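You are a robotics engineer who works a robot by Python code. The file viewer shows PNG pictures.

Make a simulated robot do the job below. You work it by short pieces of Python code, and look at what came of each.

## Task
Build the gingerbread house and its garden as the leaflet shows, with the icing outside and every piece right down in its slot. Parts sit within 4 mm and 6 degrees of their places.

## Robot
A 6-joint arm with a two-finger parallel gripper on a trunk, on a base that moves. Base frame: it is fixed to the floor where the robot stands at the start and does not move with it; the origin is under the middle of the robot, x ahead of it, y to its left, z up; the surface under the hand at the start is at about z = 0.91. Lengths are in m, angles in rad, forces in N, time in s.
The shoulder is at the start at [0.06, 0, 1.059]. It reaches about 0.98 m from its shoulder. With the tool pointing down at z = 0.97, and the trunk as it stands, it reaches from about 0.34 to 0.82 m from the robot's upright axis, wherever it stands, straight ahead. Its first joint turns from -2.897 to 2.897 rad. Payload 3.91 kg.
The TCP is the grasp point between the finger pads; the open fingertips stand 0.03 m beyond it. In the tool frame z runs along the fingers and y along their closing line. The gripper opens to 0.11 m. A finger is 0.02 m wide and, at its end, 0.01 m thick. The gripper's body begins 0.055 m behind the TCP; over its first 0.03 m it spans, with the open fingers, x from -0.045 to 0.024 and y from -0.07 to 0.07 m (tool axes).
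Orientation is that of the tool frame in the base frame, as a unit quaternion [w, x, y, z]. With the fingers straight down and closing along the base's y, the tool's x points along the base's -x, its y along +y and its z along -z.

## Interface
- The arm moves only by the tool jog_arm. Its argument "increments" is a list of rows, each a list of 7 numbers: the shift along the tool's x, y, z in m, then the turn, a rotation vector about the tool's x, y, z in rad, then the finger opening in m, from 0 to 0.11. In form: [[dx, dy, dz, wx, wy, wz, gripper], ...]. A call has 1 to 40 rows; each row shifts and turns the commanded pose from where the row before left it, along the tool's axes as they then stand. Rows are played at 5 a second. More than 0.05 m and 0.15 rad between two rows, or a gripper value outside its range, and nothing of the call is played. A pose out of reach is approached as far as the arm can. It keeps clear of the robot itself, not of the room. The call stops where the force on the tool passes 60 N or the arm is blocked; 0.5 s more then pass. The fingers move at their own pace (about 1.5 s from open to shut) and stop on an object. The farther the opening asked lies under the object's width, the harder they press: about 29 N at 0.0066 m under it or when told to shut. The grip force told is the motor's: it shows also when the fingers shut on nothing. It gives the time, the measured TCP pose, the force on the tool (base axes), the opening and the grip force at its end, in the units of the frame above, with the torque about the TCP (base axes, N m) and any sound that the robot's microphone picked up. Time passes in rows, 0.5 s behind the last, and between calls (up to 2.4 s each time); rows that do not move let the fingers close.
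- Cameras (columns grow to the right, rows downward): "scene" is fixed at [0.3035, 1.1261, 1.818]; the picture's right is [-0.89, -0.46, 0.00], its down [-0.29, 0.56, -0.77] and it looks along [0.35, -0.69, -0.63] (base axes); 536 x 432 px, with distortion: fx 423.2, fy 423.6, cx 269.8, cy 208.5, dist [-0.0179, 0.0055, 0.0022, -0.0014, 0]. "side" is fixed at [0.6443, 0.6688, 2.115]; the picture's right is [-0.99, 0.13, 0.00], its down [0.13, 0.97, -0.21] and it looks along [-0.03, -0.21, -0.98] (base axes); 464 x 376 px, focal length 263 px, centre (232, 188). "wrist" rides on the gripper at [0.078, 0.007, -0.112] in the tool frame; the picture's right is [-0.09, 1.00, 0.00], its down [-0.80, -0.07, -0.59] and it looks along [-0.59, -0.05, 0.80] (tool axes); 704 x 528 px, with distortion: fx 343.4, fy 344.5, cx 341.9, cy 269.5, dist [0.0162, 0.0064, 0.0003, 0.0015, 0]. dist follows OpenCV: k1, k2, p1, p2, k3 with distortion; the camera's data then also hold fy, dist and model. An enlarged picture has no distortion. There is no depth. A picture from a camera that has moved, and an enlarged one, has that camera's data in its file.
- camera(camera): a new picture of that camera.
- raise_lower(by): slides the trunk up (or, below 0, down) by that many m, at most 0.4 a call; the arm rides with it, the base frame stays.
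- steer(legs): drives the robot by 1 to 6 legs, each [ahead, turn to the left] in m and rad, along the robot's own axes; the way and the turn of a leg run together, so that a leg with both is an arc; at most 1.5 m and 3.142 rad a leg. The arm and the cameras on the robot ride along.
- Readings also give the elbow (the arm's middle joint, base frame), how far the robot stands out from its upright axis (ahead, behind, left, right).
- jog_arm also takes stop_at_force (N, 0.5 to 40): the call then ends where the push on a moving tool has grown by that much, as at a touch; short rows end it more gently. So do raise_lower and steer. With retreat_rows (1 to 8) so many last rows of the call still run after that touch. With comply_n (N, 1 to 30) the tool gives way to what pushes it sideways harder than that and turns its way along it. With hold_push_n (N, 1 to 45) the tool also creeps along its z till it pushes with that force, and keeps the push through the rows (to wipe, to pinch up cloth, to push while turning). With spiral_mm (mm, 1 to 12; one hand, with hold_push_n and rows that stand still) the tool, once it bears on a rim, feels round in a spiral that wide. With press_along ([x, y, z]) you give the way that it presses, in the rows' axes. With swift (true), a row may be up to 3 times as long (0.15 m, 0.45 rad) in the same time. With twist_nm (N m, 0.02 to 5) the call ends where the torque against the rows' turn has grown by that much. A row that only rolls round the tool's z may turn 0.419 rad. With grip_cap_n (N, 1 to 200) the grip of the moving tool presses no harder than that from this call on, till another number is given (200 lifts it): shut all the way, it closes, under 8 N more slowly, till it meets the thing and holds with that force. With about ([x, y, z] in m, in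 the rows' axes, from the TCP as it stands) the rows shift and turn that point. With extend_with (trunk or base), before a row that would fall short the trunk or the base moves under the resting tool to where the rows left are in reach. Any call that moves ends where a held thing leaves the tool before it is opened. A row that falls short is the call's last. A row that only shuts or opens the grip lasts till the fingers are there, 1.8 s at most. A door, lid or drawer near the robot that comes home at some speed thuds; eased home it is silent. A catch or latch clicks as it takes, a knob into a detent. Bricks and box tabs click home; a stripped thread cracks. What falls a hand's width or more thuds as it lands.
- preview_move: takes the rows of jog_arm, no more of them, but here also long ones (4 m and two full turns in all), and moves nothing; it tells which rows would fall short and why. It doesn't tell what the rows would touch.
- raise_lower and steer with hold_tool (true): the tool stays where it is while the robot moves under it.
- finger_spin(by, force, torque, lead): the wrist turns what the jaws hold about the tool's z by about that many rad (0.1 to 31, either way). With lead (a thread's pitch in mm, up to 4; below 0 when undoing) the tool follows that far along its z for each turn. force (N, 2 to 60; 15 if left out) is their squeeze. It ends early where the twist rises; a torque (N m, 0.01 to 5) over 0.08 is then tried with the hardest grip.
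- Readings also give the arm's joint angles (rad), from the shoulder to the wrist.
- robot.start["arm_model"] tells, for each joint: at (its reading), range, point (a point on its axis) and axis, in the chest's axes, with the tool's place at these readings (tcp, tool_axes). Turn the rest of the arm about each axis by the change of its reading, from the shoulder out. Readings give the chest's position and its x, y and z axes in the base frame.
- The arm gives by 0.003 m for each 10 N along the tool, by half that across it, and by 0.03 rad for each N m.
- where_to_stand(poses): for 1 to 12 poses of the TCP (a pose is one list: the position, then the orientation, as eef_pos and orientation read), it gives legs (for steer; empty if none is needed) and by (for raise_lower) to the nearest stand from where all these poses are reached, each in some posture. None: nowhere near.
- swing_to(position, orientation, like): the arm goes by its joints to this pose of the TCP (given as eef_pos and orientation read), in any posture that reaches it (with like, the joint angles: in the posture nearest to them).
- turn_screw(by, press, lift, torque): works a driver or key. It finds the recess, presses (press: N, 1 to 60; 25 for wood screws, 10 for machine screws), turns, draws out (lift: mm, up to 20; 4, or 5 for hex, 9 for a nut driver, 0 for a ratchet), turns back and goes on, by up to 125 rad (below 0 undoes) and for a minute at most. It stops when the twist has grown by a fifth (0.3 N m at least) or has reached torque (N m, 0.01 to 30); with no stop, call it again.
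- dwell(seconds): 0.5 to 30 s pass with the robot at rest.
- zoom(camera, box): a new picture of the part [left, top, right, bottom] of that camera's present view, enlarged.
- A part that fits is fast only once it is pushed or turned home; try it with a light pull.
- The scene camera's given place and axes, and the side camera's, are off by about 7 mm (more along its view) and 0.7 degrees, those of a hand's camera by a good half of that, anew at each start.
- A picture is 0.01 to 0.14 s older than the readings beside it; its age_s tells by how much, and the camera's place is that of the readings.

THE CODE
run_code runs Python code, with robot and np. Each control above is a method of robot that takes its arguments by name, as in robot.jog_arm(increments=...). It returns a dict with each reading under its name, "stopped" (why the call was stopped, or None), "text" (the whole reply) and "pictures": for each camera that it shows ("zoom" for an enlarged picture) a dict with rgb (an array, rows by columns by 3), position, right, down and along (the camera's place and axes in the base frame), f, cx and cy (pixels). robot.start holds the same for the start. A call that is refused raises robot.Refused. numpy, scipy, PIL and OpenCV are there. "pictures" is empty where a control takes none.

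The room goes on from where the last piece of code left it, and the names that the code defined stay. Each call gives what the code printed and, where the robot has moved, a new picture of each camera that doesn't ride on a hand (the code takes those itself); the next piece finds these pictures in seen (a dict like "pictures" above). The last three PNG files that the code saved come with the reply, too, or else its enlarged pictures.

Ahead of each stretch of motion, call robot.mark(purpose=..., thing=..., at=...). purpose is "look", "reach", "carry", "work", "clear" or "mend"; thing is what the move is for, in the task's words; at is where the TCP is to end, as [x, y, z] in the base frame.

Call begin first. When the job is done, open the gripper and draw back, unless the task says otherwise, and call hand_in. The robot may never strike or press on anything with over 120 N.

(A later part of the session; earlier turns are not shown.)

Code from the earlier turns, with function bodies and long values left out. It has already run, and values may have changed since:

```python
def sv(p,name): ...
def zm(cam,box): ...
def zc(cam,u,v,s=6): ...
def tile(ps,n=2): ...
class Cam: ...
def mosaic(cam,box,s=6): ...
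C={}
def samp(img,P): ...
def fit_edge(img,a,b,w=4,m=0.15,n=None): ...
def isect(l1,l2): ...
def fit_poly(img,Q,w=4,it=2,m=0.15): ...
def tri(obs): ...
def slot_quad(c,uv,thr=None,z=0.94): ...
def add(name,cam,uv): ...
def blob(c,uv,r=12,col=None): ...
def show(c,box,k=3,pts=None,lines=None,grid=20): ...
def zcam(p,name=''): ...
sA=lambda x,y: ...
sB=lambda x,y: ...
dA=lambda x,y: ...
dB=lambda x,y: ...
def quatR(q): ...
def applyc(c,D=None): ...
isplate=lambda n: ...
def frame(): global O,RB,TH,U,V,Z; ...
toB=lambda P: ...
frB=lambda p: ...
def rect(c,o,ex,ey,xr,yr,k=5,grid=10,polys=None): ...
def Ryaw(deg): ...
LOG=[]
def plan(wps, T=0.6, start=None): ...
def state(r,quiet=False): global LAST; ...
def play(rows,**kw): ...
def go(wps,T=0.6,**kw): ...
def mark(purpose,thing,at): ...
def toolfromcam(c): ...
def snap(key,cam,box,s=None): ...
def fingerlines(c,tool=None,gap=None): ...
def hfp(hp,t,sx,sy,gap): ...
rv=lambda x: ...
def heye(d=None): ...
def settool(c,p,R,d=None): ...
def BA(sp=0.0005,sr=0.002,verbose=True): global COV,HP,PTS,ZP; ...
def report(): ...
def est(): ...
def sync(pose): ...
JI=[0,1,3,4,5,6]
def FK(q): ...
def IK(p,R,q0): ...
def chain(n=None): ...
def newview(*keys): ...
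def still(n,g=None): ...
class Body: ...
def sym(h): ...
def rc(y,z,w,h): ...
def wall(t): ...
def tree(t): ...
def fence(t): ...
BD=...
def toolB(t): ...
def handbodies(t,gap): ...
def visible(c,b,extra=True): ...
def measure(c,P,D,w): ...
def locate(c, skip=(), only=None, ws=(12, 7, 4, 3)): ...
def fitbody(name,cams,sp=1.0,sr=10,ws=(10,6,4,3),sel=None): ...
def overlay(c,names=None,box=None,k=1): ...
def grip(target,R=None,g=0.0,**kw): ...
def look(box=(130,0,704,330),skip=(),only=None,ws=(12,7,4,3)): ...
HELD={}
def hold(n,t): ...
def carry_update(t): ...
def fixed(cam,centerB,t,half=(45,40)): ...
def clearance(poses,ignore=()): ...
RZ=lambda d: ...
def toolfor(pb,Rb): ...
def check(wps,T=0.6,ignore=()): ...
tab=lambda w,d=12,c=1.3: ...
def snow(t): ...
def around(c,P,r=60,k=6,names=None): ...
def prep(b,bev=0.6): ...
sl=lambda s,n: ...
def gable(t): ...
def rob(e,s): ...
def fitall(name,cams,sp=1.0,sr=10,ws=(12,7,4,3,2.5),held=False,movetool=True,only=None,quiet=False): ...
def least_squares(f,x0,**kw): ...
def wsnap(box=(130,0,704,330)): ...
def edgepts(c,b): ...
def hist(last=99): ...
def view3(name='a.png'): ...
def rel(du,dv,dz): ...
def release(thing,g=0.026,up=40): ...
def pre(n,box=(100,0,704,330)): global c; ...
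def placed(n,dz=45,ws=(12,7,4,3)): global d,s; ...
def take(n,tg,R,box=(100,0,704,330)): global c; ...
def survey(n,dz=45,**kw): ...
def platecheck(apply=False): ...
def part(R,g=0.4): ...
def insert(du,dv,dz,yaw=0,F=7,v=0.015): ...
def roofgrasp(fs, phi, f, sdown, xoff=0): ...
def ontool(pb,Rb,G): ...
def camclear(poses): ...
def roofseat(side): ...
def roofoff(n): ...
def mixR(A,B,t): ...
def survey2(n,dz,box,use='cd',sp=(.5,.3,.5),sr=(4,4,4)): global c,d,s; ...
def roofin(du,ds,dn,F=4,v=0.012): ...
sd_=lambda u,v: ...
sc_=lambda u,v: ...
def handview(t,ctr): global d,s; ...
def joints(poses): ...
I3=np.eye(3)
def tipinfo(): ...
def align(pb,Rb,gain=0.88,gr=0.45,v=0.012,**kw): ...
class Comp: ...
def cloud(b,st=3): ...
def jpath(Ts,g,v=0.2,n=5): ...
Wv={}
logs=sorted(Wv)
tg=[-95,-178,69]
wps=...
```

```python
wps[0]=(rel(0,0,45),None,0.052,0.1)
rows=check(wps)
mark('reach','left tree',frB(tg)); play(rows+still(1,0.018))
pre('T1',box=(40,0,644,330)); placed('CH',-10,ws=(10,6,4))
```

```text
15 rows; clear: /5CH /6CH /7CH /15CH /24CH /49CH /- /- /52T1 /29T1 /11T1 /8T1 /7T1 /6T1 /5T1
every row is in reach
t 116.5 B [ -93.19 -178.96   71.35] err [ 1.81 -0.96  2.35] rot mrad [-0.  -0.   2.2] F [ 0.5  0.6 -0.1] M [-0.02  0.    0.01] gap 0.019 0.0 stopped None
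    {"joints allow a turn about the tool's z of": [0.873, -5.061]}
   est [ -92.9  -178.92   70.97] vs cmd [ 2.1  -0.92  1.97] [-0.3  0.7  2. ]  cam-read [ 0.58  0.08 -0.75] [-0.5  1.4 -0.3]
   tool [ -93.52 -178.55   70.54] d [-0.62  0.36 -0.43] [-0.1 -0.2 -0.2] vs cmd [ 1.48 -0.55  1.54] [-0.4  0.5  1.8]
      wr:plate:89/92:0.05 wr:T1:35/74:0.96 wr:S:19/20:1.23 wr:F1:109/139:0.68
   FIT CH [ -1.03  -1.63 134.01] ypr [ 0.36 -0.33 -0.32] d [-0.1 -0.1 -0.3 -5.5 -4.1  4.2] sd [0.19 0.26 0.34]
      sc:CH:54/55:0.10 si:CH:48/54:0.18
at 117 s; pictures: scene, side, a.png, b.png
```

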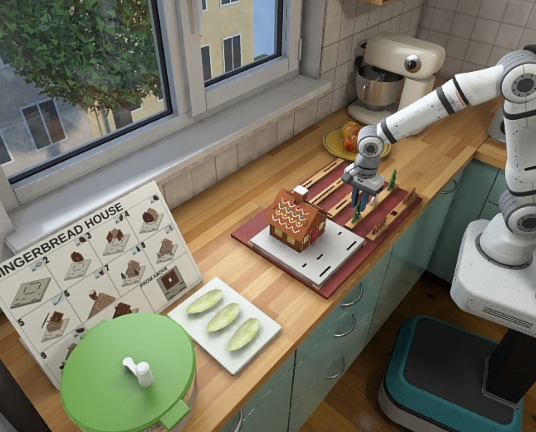

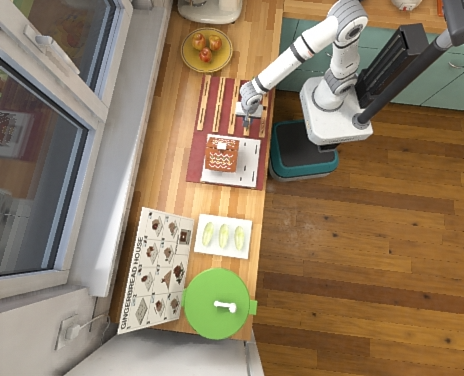

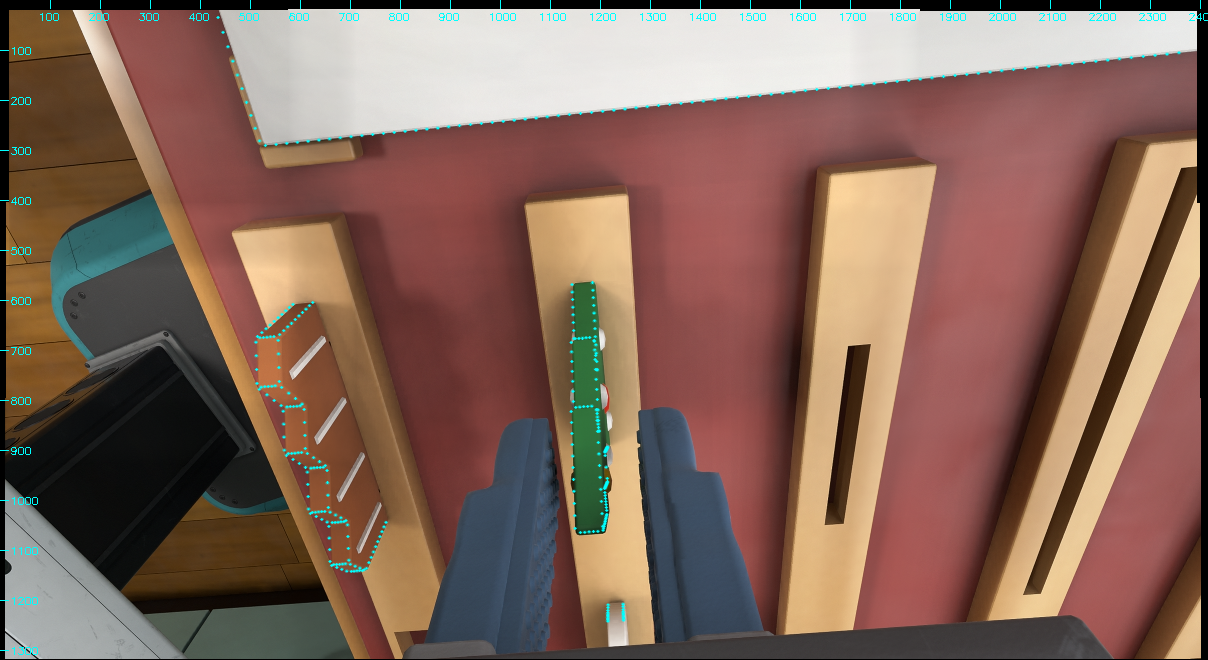

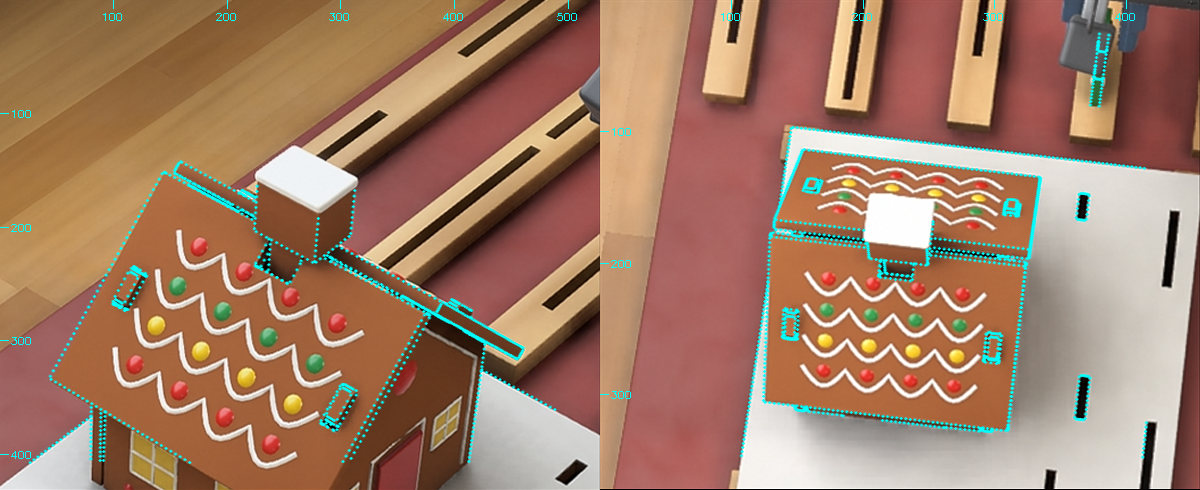

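```python
take('T1',[-94.7,-178.4,70.4],None,box=(40,0,644,330)); H0=dict(HELD)
pH,RH=toolfor([-95,86,19],I3)
wps=[(rel(0,0,20),None,0,0.05),(frB([-105,-165,120]),None,0,0.15),(frB([-122,-50,130]),RH,0,0.2),(frB([-115,50,130]),RH,0,0.2),(pH+[0,0,0.022],RH,0,0.15),(pH,RH,0,0.05)]
rows=check(wps); camclear(plan(wps)[1])
```

```text
t 117.8 B [ -94.87 -178.05   69.95] err [-0.17  0.35 -0.45] rot mrad [ 0.4 -0.5  0.3] F [0.1 0.2 0. ] M [-0.01 -0.04  0.  ] gap 0.0053 28.7 stopped None
    {'mean force': [0.48, -0.17, 0.21], "joints allow a turn about the tool's z of": [0.873, -5.061]}
   est [ -94.98 -177.69   70.13] vs cmd [-0.28  0.71 -0.27] [ 0.6 -0.1 -0.4]  cam-read [-0.22  0.71  0.38] [ 0.4  0.9 -1.5]
   tool [ -94.92 -178.51   69.98] d [ 0.06 -0.83 -0.15] [-1.8  0.1  0.1] vs cmd [-0.22 -0.11 -0.42] [-1.2 -0.  -0.4]
   FIT T1 [ -95.18 -177.98   -4.82] ypr [-0.1  -0.08  0.25] d [-0.1 -0.1  0.1  2.3 -2.3  0.4] sd [0.16 0.21 0.24]
      wr:plate:88/91:0.06 wr:F1:121/139:0.51 wr:T1:36/51:0.16
   held T1 [ 0.66 -0.22 74.8 ] normal [-0.0031  1.     -0.0019] up [-0.006  -0.0019 -1.    ]
16 rows; clear: 0rk3/45rk3 0rk3/50rk3 4rk3/60rk3 18rk3/- 31rk3/- 36plate/55R1 40plate/41R1 42plate/34R1 43plate/31R1 42plate/28R2 38plate/26R2 30plate/21R2 21plate/16R2 13plate/13R2 9plate/13R2 7plate/13R2
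every row is in reach
cam clear 73.0
at 118 s; pictures: scene, side, a.png
```

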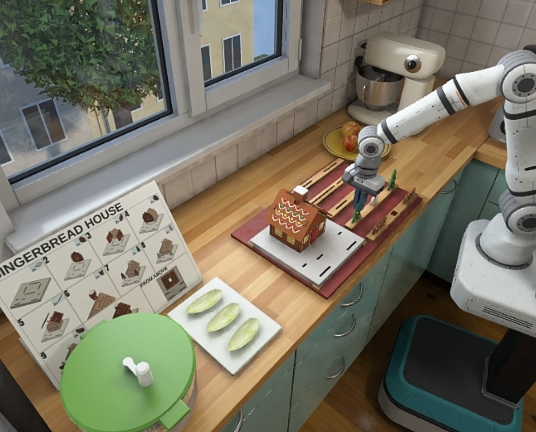

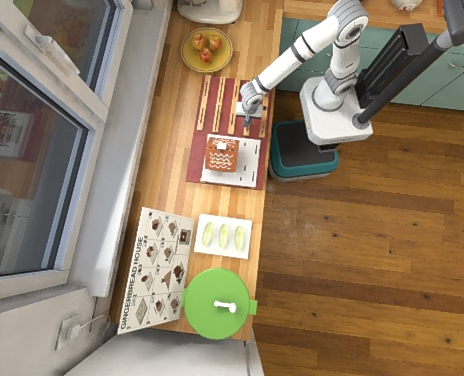

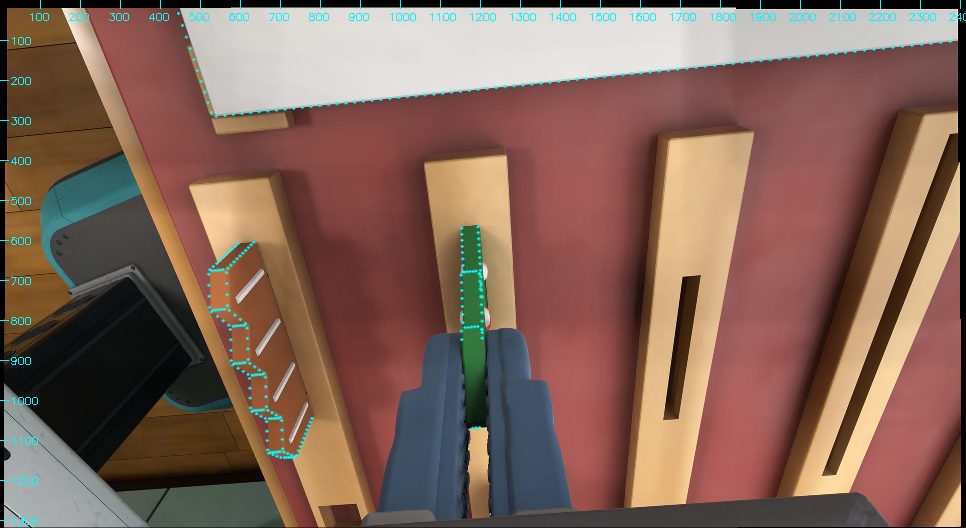

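```python
pH,RH=toolfor([-95,86,17.5],I3); wps[-2:]=[(pH+[0,0,0.022],RH,0,0.15),(pH,RH,0,0.05)]; rows,_=plan(wps)
mark('carry','left tree',toolfor([-95,86,0.5],I3)[0])
play(rows+still(1))
BX=(40,0,644,330)
def sv3(n,dz=25): survey2(n,dz,BX,use='csd',sp=(.6,.3,.8),sr=(4,8,4))
sv3('T1')
```

```text
t 121.5 B [-96.06  87.31  91.15] err [-1.42  1.52 -1.16] rot mrad [-1.2 -1.4 -1. ] F [ 1.2  0.3 -1. ] M [-0.    0.01 -0.01] gap 0.0053 28.6 stopped None
    {"joints allow a turn about the tool's z of": [0.524, -5.411]}
   est [-95.96  87.67  91.29] vs cmd [-1.32  1.88 -1.01] [-0.1 -0.9 -1. ]  cam-read [0.2  0.73 0.29] [ 2.3  0.9 -0. ]
   tool [-95.85  87.05  92.56] d [ 0.11 -0.63  1.27] [ 0.4 -0.  -0.8] vs cmd [-1.21  1.26  0.26] [ 0.3 -1.  -1.8]
   FIT T1 [-96.22  87.58  17.74] ypr [-0.16  0.01  0.25] d [ 0.1 -0.   0.   1.2  4.   0.9] sd [0.24 0.1  0.36]
   in hand [ 0.96 -0.3  74.82] normal [-0.0041  1.     -0.0007] up [-0.01   -0.0007 -0.9999]
      wr:plate:235/236:0.41 wr:G1:33/45:0.52 wr:G2:17/38:1.88 wr:R2:61/68:2.08 wr:W2:52/53:1.20 wr:T1:39/60:0.35 sc:T1:84/87:0.59 si:T1:34/53:0.67
at 122 s; pictures: scene, side, a.png
```

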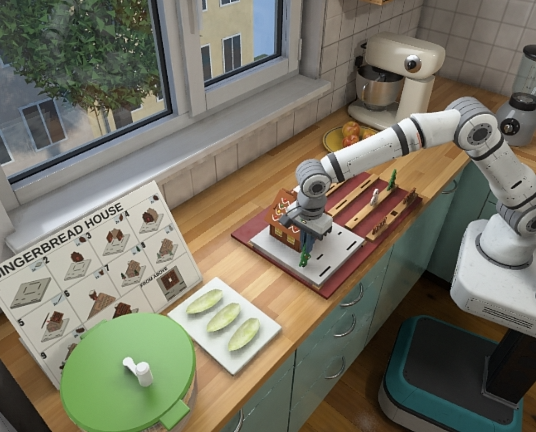

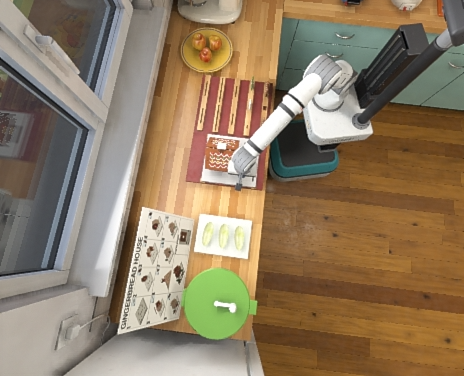

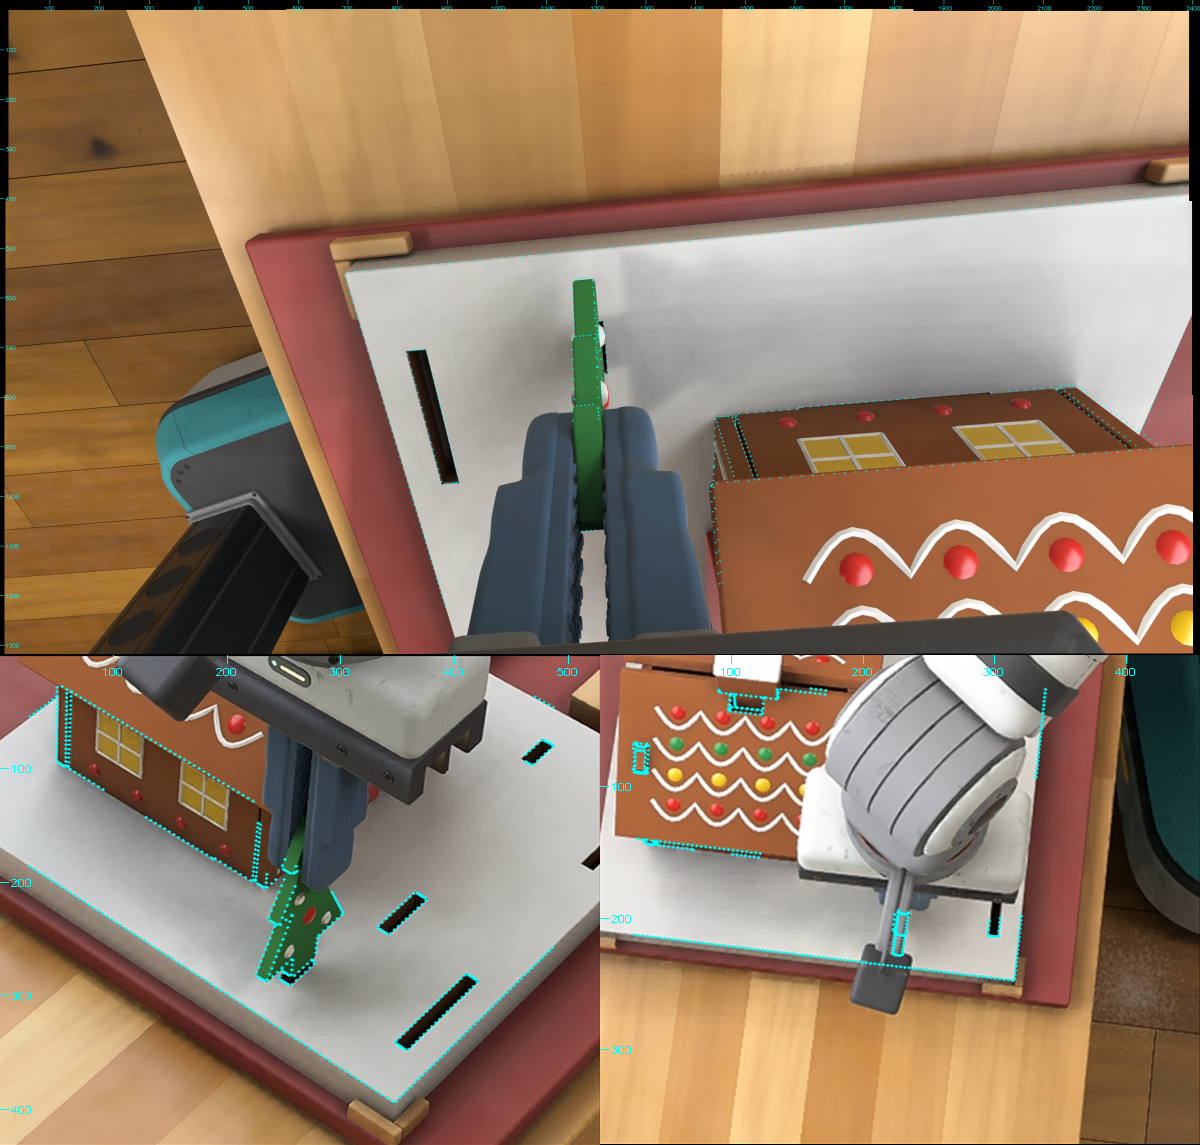

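```python
def sv3(n,dz=25,use='csd'):
    survey2(n,dz,BX,use=use,sp=(.6,.3,.8),sr=(4,8,4)); print('   TAB',BD[n].w([0,0,-12]).round(2))
align([-95,86,13.4],I3,gain=0.75,gr=0.2)
sv3('T1',use='cs')
```

```text
t 122.4 B [-94.64  84.17  88.75] err [ 0.3  -1.76 -0.56] rot mrad [-0.7 -0.4  0.3] F [ 0.6 -0.5  0.1] M [-0.    0.02  0.  ] gap 0.0053 28.7 stopped None
    {"joints allow a turn about the tool's z of": [0.524, -5.411]}
   est [-94.44  84.65  88.28] vs cmd [ 0.5  -1.28 -1.02] [ 1.3  0.7 -0.9]  cam-read [ 0.39  0.96 -0.93] [ 4.   2.1 -2.4]
   tool [-94.69  85.12  89.22] d [-0.25  0.47  0.94] [ 2.4  1.1 -0. ] vs cmd [ 0.25 -0.81 -0.09] [ 3.7  1.8 -0.9]
   FIT T1 [-95.21  85.85  14.06] ypr [-0.17  0.12  0.29] d [ 0.2 -0.   0.4  1.3  2.   0.9] sd [0.3  0.09 0.36]
   in hand [ 0.95 -0.32 75.15] normal [-0.004   1.     -0.0006] up [-0.008  -0.0006 -1.    ]
      wr:plate:230/231:0.28 wr:G1:30/45:0.53 wr:G2:20/38:1.73 wr:R2:64/65:0.86 wr:W2:52/53:1.09 wr:T1:39/62:0.70 sc:T1:86/93:0.60
   TAB [-95.23  85.91   2.06]
at 122 s; pictures: scene, side, a.png
```

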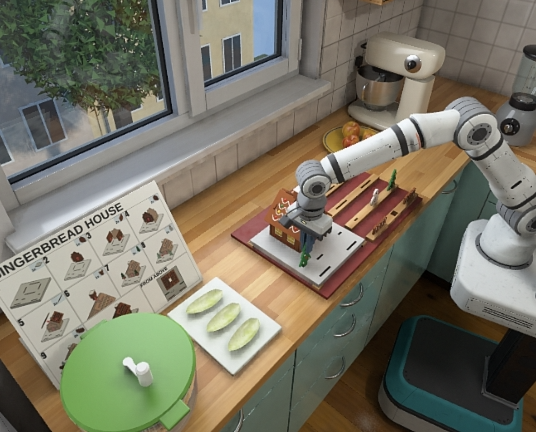

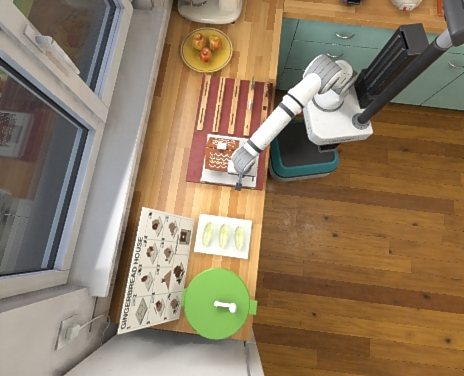

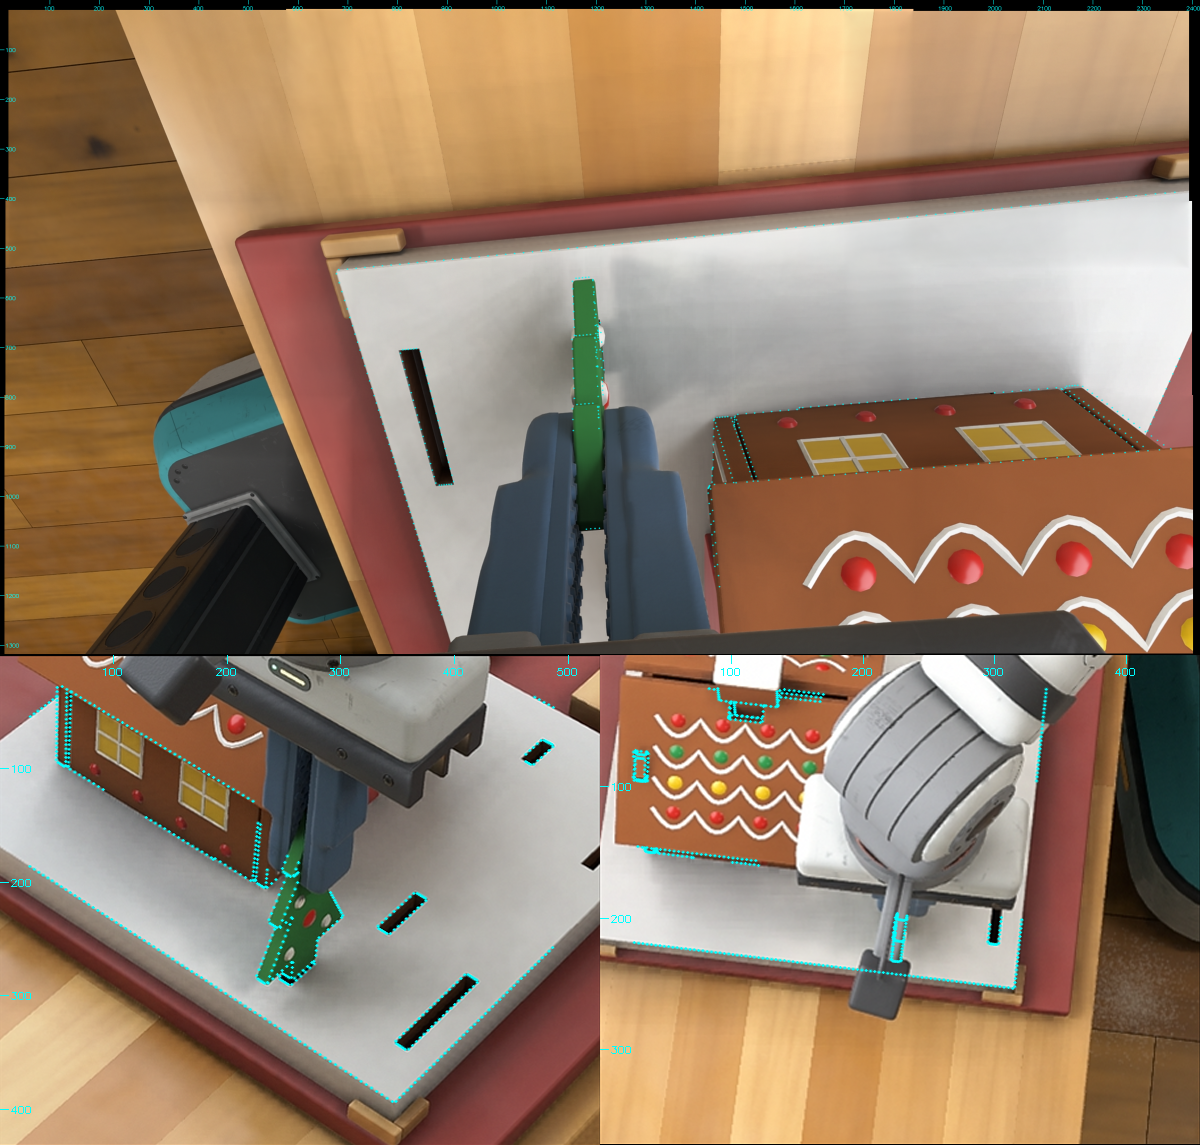

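```python
insert(0.25,0,15.8,F=6)
sv3('T1',use='cs')
```

```text
t 124.9 B [-94.03  85.04  74.85] err [ 0.41 -0.07  1.43] rot mrad [-1.5 -1.8  1.2] F [-0.1  1.4  1.1] M [ 0.01  0.03 -0.02] gap 0.0053 29.4 stopped stopped in row 8: the force on the tool changed by as much as was asked; the commanded pose now lies on the row's line, as far along as the tool got
    {"joints allow a turn about the tool's z of": [0.524, -5.411], 'stopped in row 8': "the force on the tool changed by as much as was asked; the commanded pose now lies on the row's line, as far along as the tool got"}
   est [-94.43  84.68  74.96] vs cmd [-0.4  -0.36  0.11] [ 0.1 -0.4 -0. ]  cam-read [-0.8  -0.72  0.22] [ 0.3 -0.9 -0. ]
   tool [-94.62  85.22  76.07] d [-0.19  0.53  1.11] [ 2.6  1.3 -0.9] vs cmd [-0.59  0.17  1.22] [ 2.7  0.9 -0.9]
   FIT T1 [-95.13  86.17   1.37] ypr [-0.12  0.12  0.51] d [ 0.2 -0.  -0.1  2.3  4.6  0.2] sd [0.24 0.09 0.36]
   in hand [ 1.08 -0.37 74.69] normal [-0.0033  1.      0.0004] up [-0.0106  0.0004 -0.9999]
      wr:plate:216/217:0.41 wr:G1:33/47:0.41 wr:G2:14/35:1.91 wr:R2:51/58:1.49 wr:W2:54/54:1.30 wr:T1:34/60:0.26 sc:T1:78/88:0.50
   TAB [-95.15  86.28 -10.63]
at 125 s; pictures: scene, side, a.png
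```

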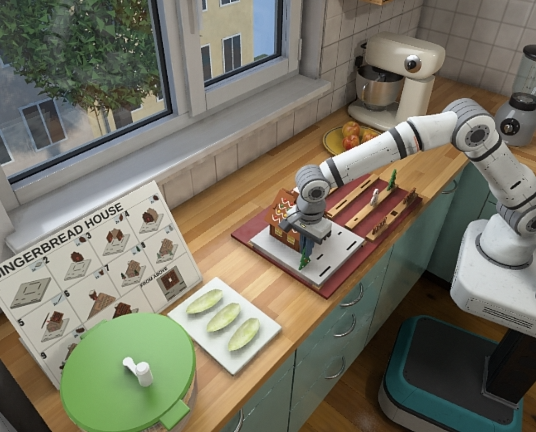

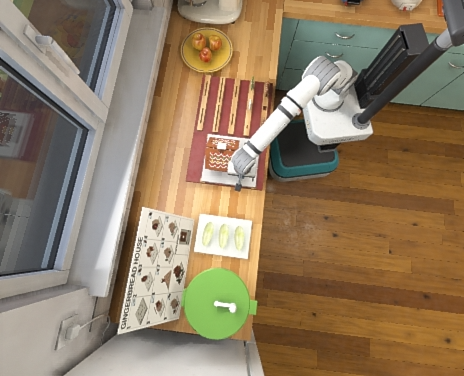

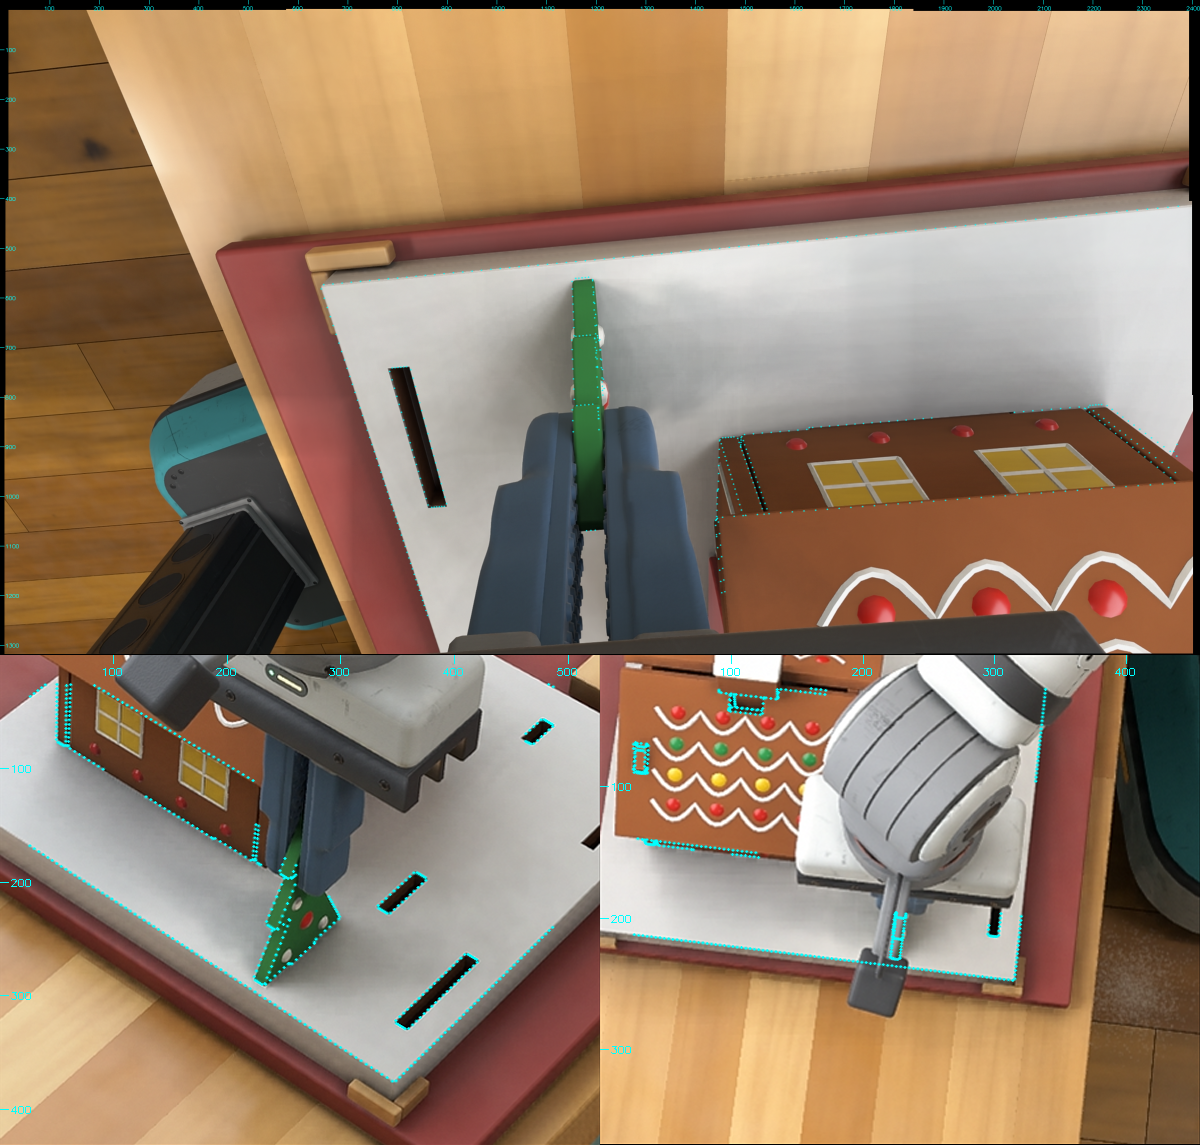

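```python
release('left tree',g=0.016); sync(est())
tg=[-95.3,-398,69]
wps=[(rel(0,0,50),None,0.02,0.12),(frB([-115,20,140]),Ryaw(-90),0.024,0.2),(frB([-112,-100,140]),None,0.026,0.22),(frB([-95.3,-398,135]),None,0.026,0.22),(frB([-95.3,-398,92]),None,None,0.12),(frB(tg),None,0.018,0.06)]
rows=check(wps); camclear(plan(wps)[1])
mark('reach','right tree',frB(tg)); play(rows+still(1,0.018))
pre('T2',box=BX); placed('T1',30,ws=(14,10,6,4))
```

```text
t 125.4 B [-93.84  85.09  74.45] err [ 0.78 -0.12 -1.62] rot mrad [-1.5  0.7  0.9] F [ 0.2 -0.8  0.1] M [-0.02 -0.03  0.  ] gap 0.0164 0.2 stopped None
    {'mean force': [0.04, 0.23, 0.71], "joints allow a turn about the tool's z of": [0.524, -5.411]}
   est [-94.26  84.73  74.56] vs cmd [ 0.36 -0.49 -1.51] [-2.  -0.3  0.9]  cam-read [-0.84 -0.73  0.23] [-1.  -2.1 -0. ]
21 rows; clear: /4T1 /4T1 /5T1 /12R2 /16R2 /14R1 /21R1 /35R1 /- /- /- /57S /52S /- /35T2 /19T2 /9T2 /8T2 /6T2 /5T2 /5T2
every row is in reach
cam clear 99.0
t 130.0 B [ -92.98 -399.96   68.55] err [ 2.32 -1.96 -0.45] rot mrad [-0.7  5.6  3.4] F [ 0.7 -0.7  0.1] M [0.02 0.   0.01] gap 0.019 0.1 stopped None
    {"joints allow a turn about the tool's z of": [1.396, -4.538]}
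   est [ -92.95 -399.57   68.32] vs cmd [ 2.35 -1.57 -0.68] [0.3 5.9 2.8]  cam-read [ 0.05  0.78 -0.45] [ 1.9  0.5 -1.1]
   tool [ -93.6  -399.34   68.8 ] d [-0.65  0.22  0.48] [ 0.   1.3 -0. ] vs cmd [ 1.7  -1.34 -0.2 ] [0.3 7.2 2.8]
      wr:T2:60/74:0.49 wr:F2:117/139:0.87
   FIT T1 [-95.36  86.15   0.8 ] ypr [-0.55  0.63  0.68] d [-0.2 -0.  -0.6  3.   8.8 -7.5] sd [0.21 0.26 0.3 ]
      sc:T1:141/147:0.42 si:T1:122/128:0.63
at 130 s; pictures: scene, side, a.png, b.png
```

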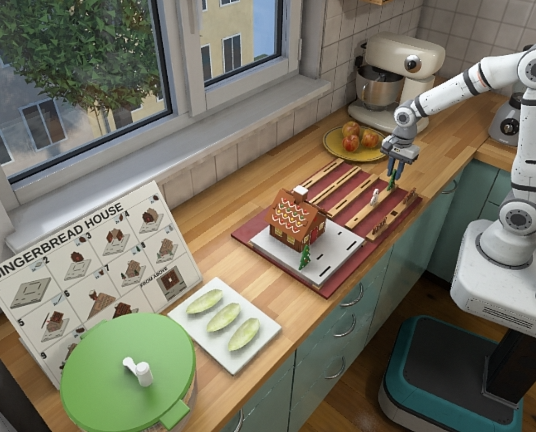

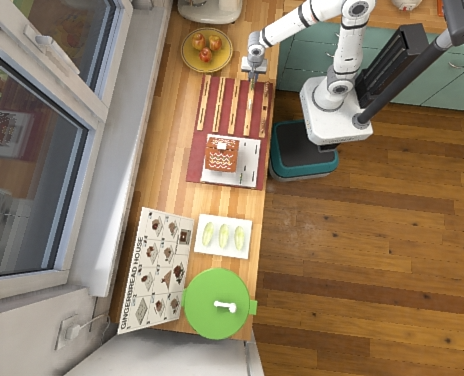

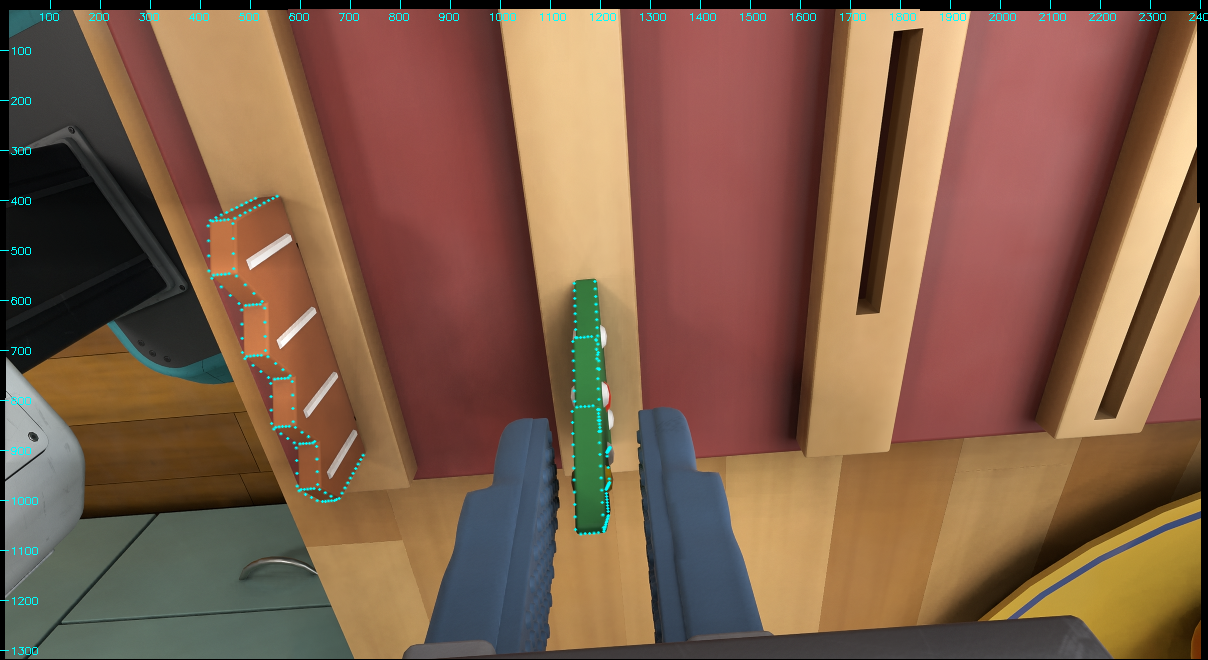

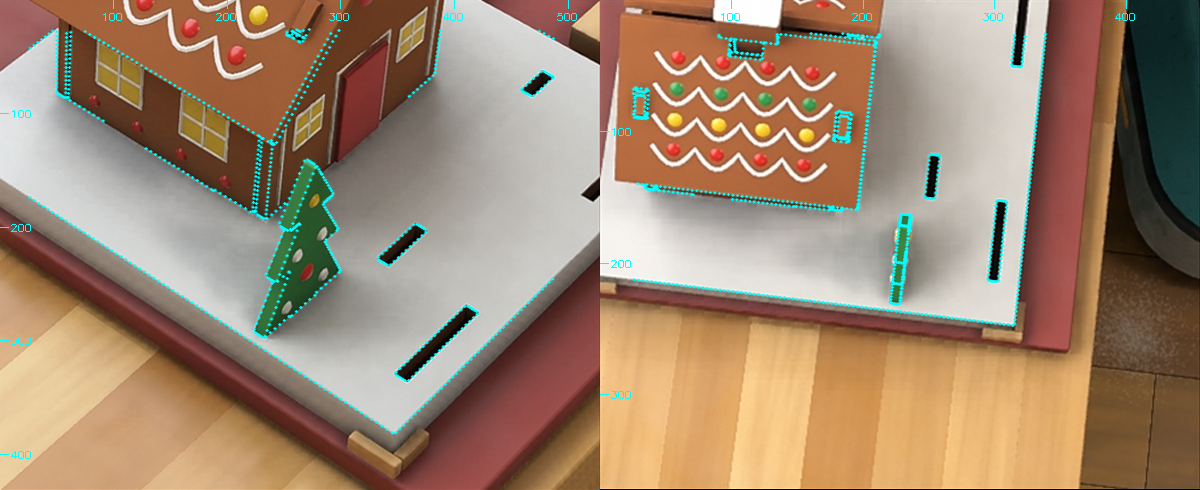

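```python
take('T2',[-94.5,-398.9,68.8],part(Ryaw(-90),0.3),box=BX); H0=dict(HELD)
pH,RH=toolfor([-95,-86.7,17.5],I3)
wps=[(rel(0,0,20),None,0,0.05),(frB([-96,-385,160]),None,0,0.18),(frB([-98,-260,168]),RH,0,0.2),(pH+[0,0,0.035],RH,0,0.2),(pH+[0,0,0.018],RH,0,0.1),(pH,RH,0,0.05)]
rows=check(wps); camclear(plan(wps)[1]); P_=[(*toolfor([-95,-86,0.5],I3),0.016)]; clearance(P_); camclear(P_)
```

```text
t 131.3 B [ -95.39 -398.2    69.15] err [-0.89  0.7   0.35] rot mrad [-4.6 -4.2 -1.4] F [-0.2 -0.1  0.4] M [ 0.01  0.01 -0.02] gap 0.0054 29.2 stopped None
    {'mean force': [0.15, -0.27, -0.02], "joints allow a turn about the tool's z of": [1.396, -4.538]}
   est [ -95.45 -397.76   68.84] vs cmd [-0.95  1.14  0.04] [-4.8 -4.9 -0.5]  cam-read [-0.12  0.88 -0.62] [-0.5 -1.4  1.8]
   tool [ -94.92 -397.62   68.84] d [0.53 0.15 0.  ] [-0.4 -0.  -0.2] vs cmd [-0.42  1.28  0.04] [-5.2 -4.9 -0.7]
   FIT T2 [ -95.06 -397.95   -4.87] ypr [ 0.08 -0.12  0.2 ] d [-0.2 -0.1  0.1  2.  -2.4  0.9] sd [0.17 0.2  0.24]
      wr:F2:123/139:0.96 wr:T2:44/51:0.39
   held T2 [ 0.03 -0.12 73.71] normal [ 0.0001  1.     -0.0022] up [-0.0086 -0.0022 -1.    ]
18 rows; clear: 1rk3/44rk3 0rk3/49rk3 5rk3/60rk3 25rk3/- 50rk3/- 58S/- 44S/- 27S/- 27S/- 42S/- -/- 56R1/- 30R1/49R1 24R1/27R1 21plate/16R1 12plate/12R1 7plate/12R1 6plate/12R1
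every row is in reach
cam clear 54.0
1 rows; clear: 1plate/2R1
cam clear 40.0
at 131 s; pictures: scene, side, a.png
```

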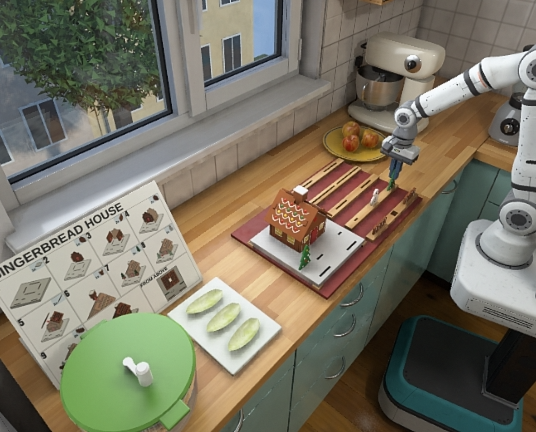

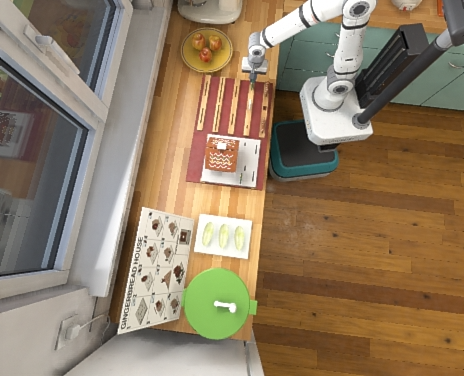

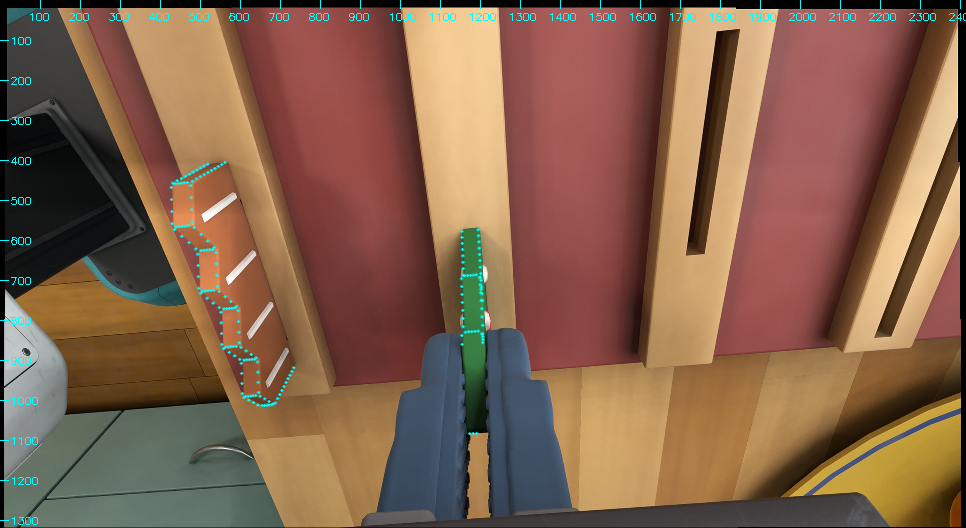

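```python
mark('carry','right tree',toolfor([-95,-86,0.5],I3)[0])
play(rows+still(1))
sv3('T2')
```

```text
t 135.4 B [-94.6  -87.53  92.65] err [ 0.12 -1.43  1.43] rot mrad [ 4.2 -1.4  0.7] F [-0.3  0.3 -1. ] M [ 0.   -0.02  0.  ] gap 0.0054 28.7 stopped None
    {"joints allow a turn about the tool's z of": [0.698, -5.236]}
   est [-95.37 -87.27  92.63] vs cmd [-0.65 -1.17  1.42] [ 3.4 -2.   1.5]  cam-read [-1.54  0.51 -0.03] [-1.7 -1.2  1.6]
   tool [-94.7  -86.51  93.6 ] d [0.67 0.76 0.96] [-0.4 -1.6  0.5] vs cmd [ 0.02 -0.41  2.39] [ 3.  -3.5  2. ]
   FIT T2 [-94.77 -86.53  20.02] ypr [ 0.14 -0.17  0.35] d [ 0.2 -0.  -0.1  0.5  3.1 -0.4] sd [0.24 0.09 0.38]
   in hand [ 0.39 -0.17 73.57] normal [ 0.0005  1.     -0.0018] up [-0.0117 -0.0017 -0.9999]
      wr:plate:187/188:0.31 wr:G1:32/51:0.67 wr:R1:69/130:0.68 wr:F1:51/55:1.56 wr:T2:33/61:0.25 sc:T2:71/88:0.64 si:T2:19/58:0.44
   TAB [-94.74 -86.46   8.02]
at 135 s; pictures: scene, side, a.png
```

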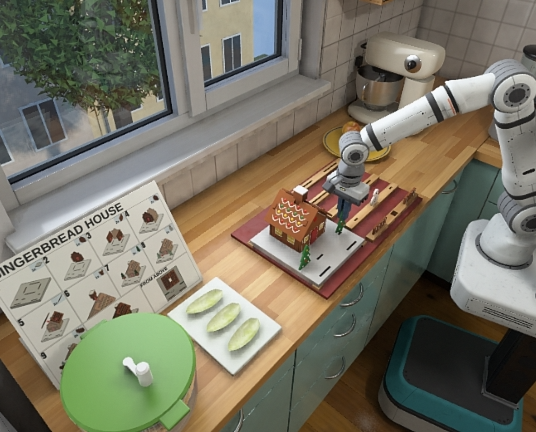

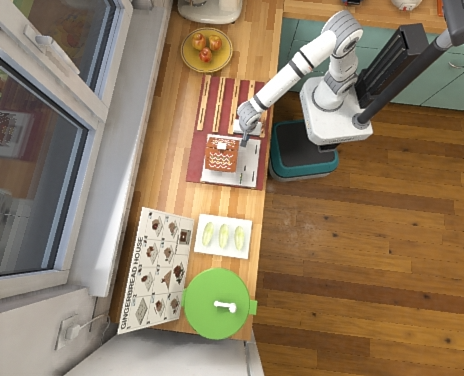

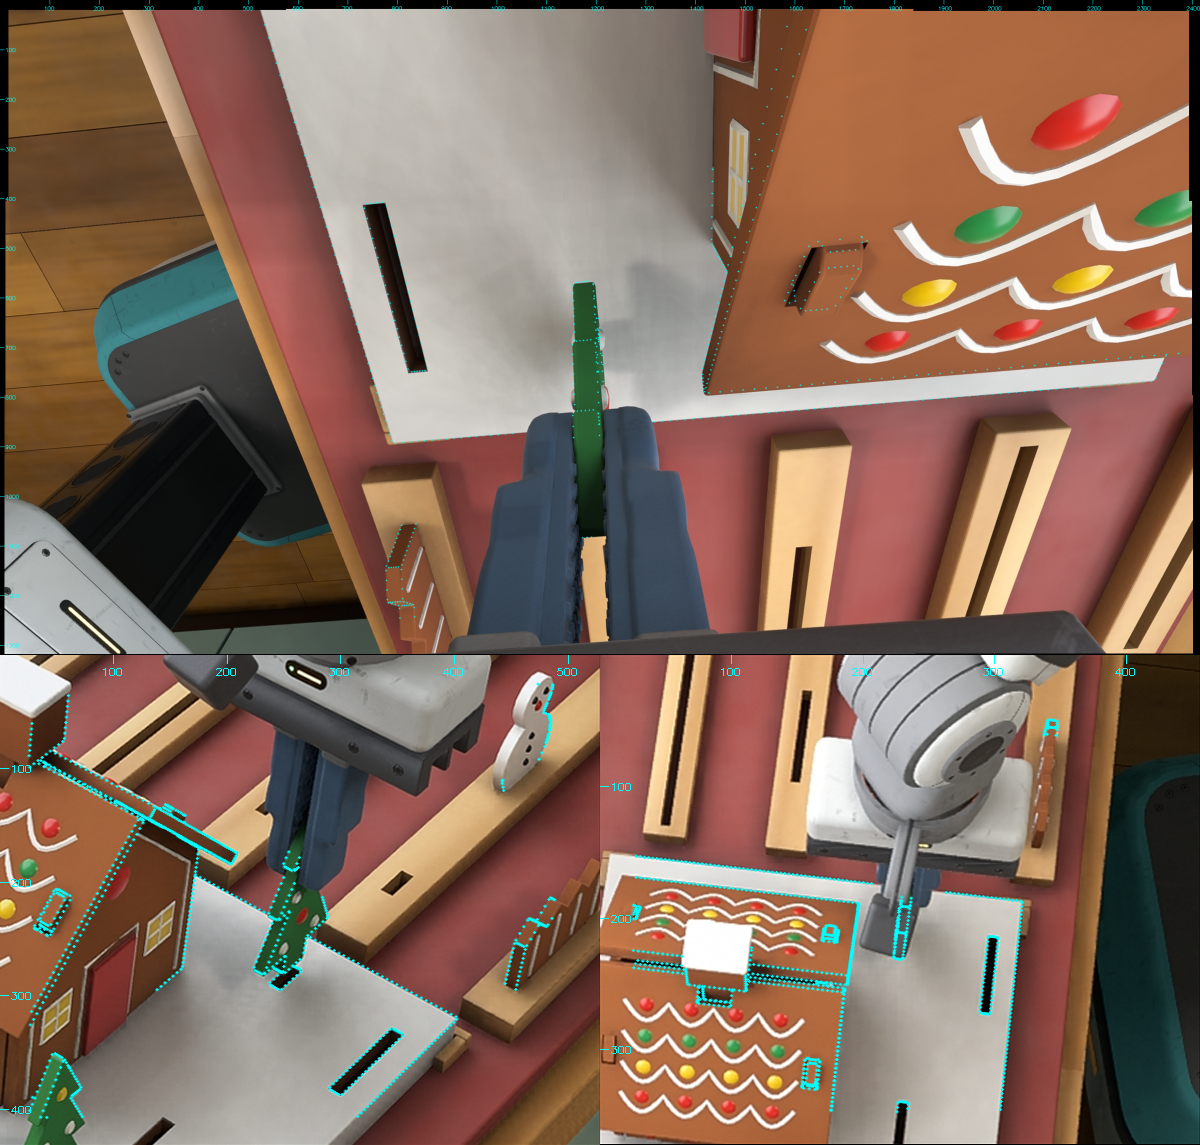

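```python
go([(rel(-0.15,0.3,-6.2),None,None,0.014)],T=0.2)
sv3('T2',use='cs')
```

```text
t 136.5 B [-95.15 -84.98  87.45] err [-0.3   1.23  0.05] rot mrad [ 1.2  2.2 -1.3] F [-0.3  0.1  0.2] M [ 0.02 -0.06  0.01] gap 0.0054 29.2 stopped None
    {"joints allow a turn about the tool's z of": [0.698, -5.236]}
   est [-95.32 -84.45  86.56] vs cmd [-0.48  1.76 -0.83] [0.6 2.2 0.3]  cam-read [-0.35  1.07 -1.76] [-1.1  0.   3.2]
   tool [-94.74 -85.14  88.34] d [ 0.58 -0.7   1.77] [-1.8 -1.4 -0.8] vs cmd [0.1  1.07 0.94] [-1.2  0.8 -0.5]
   FIT T2 [-94.93 -85.2   14.22] ypr [ 0.03 -0.09  0.16] d [ 0.4 -0.   0.4  1.2  1.1  1. ] sd [0.35 0.1  0.36]
   in hand [ 0.45 -0.23 74.11] normal [-0.0009  1.     -0.0011] up [-0.0097 -0.0011 -1.    ]
      wr:plate:188/188:0.30 wr:G1:29/50:1.29 wr:R1:73/130:0.81 wr:F1:25/33:1.22 wr:T2:24/57:0.17 sc:T2:69/83:0.51
   TAB [-94.91 -85.17   2.22]
at 137 s; pictures: scene, side, a.png
```

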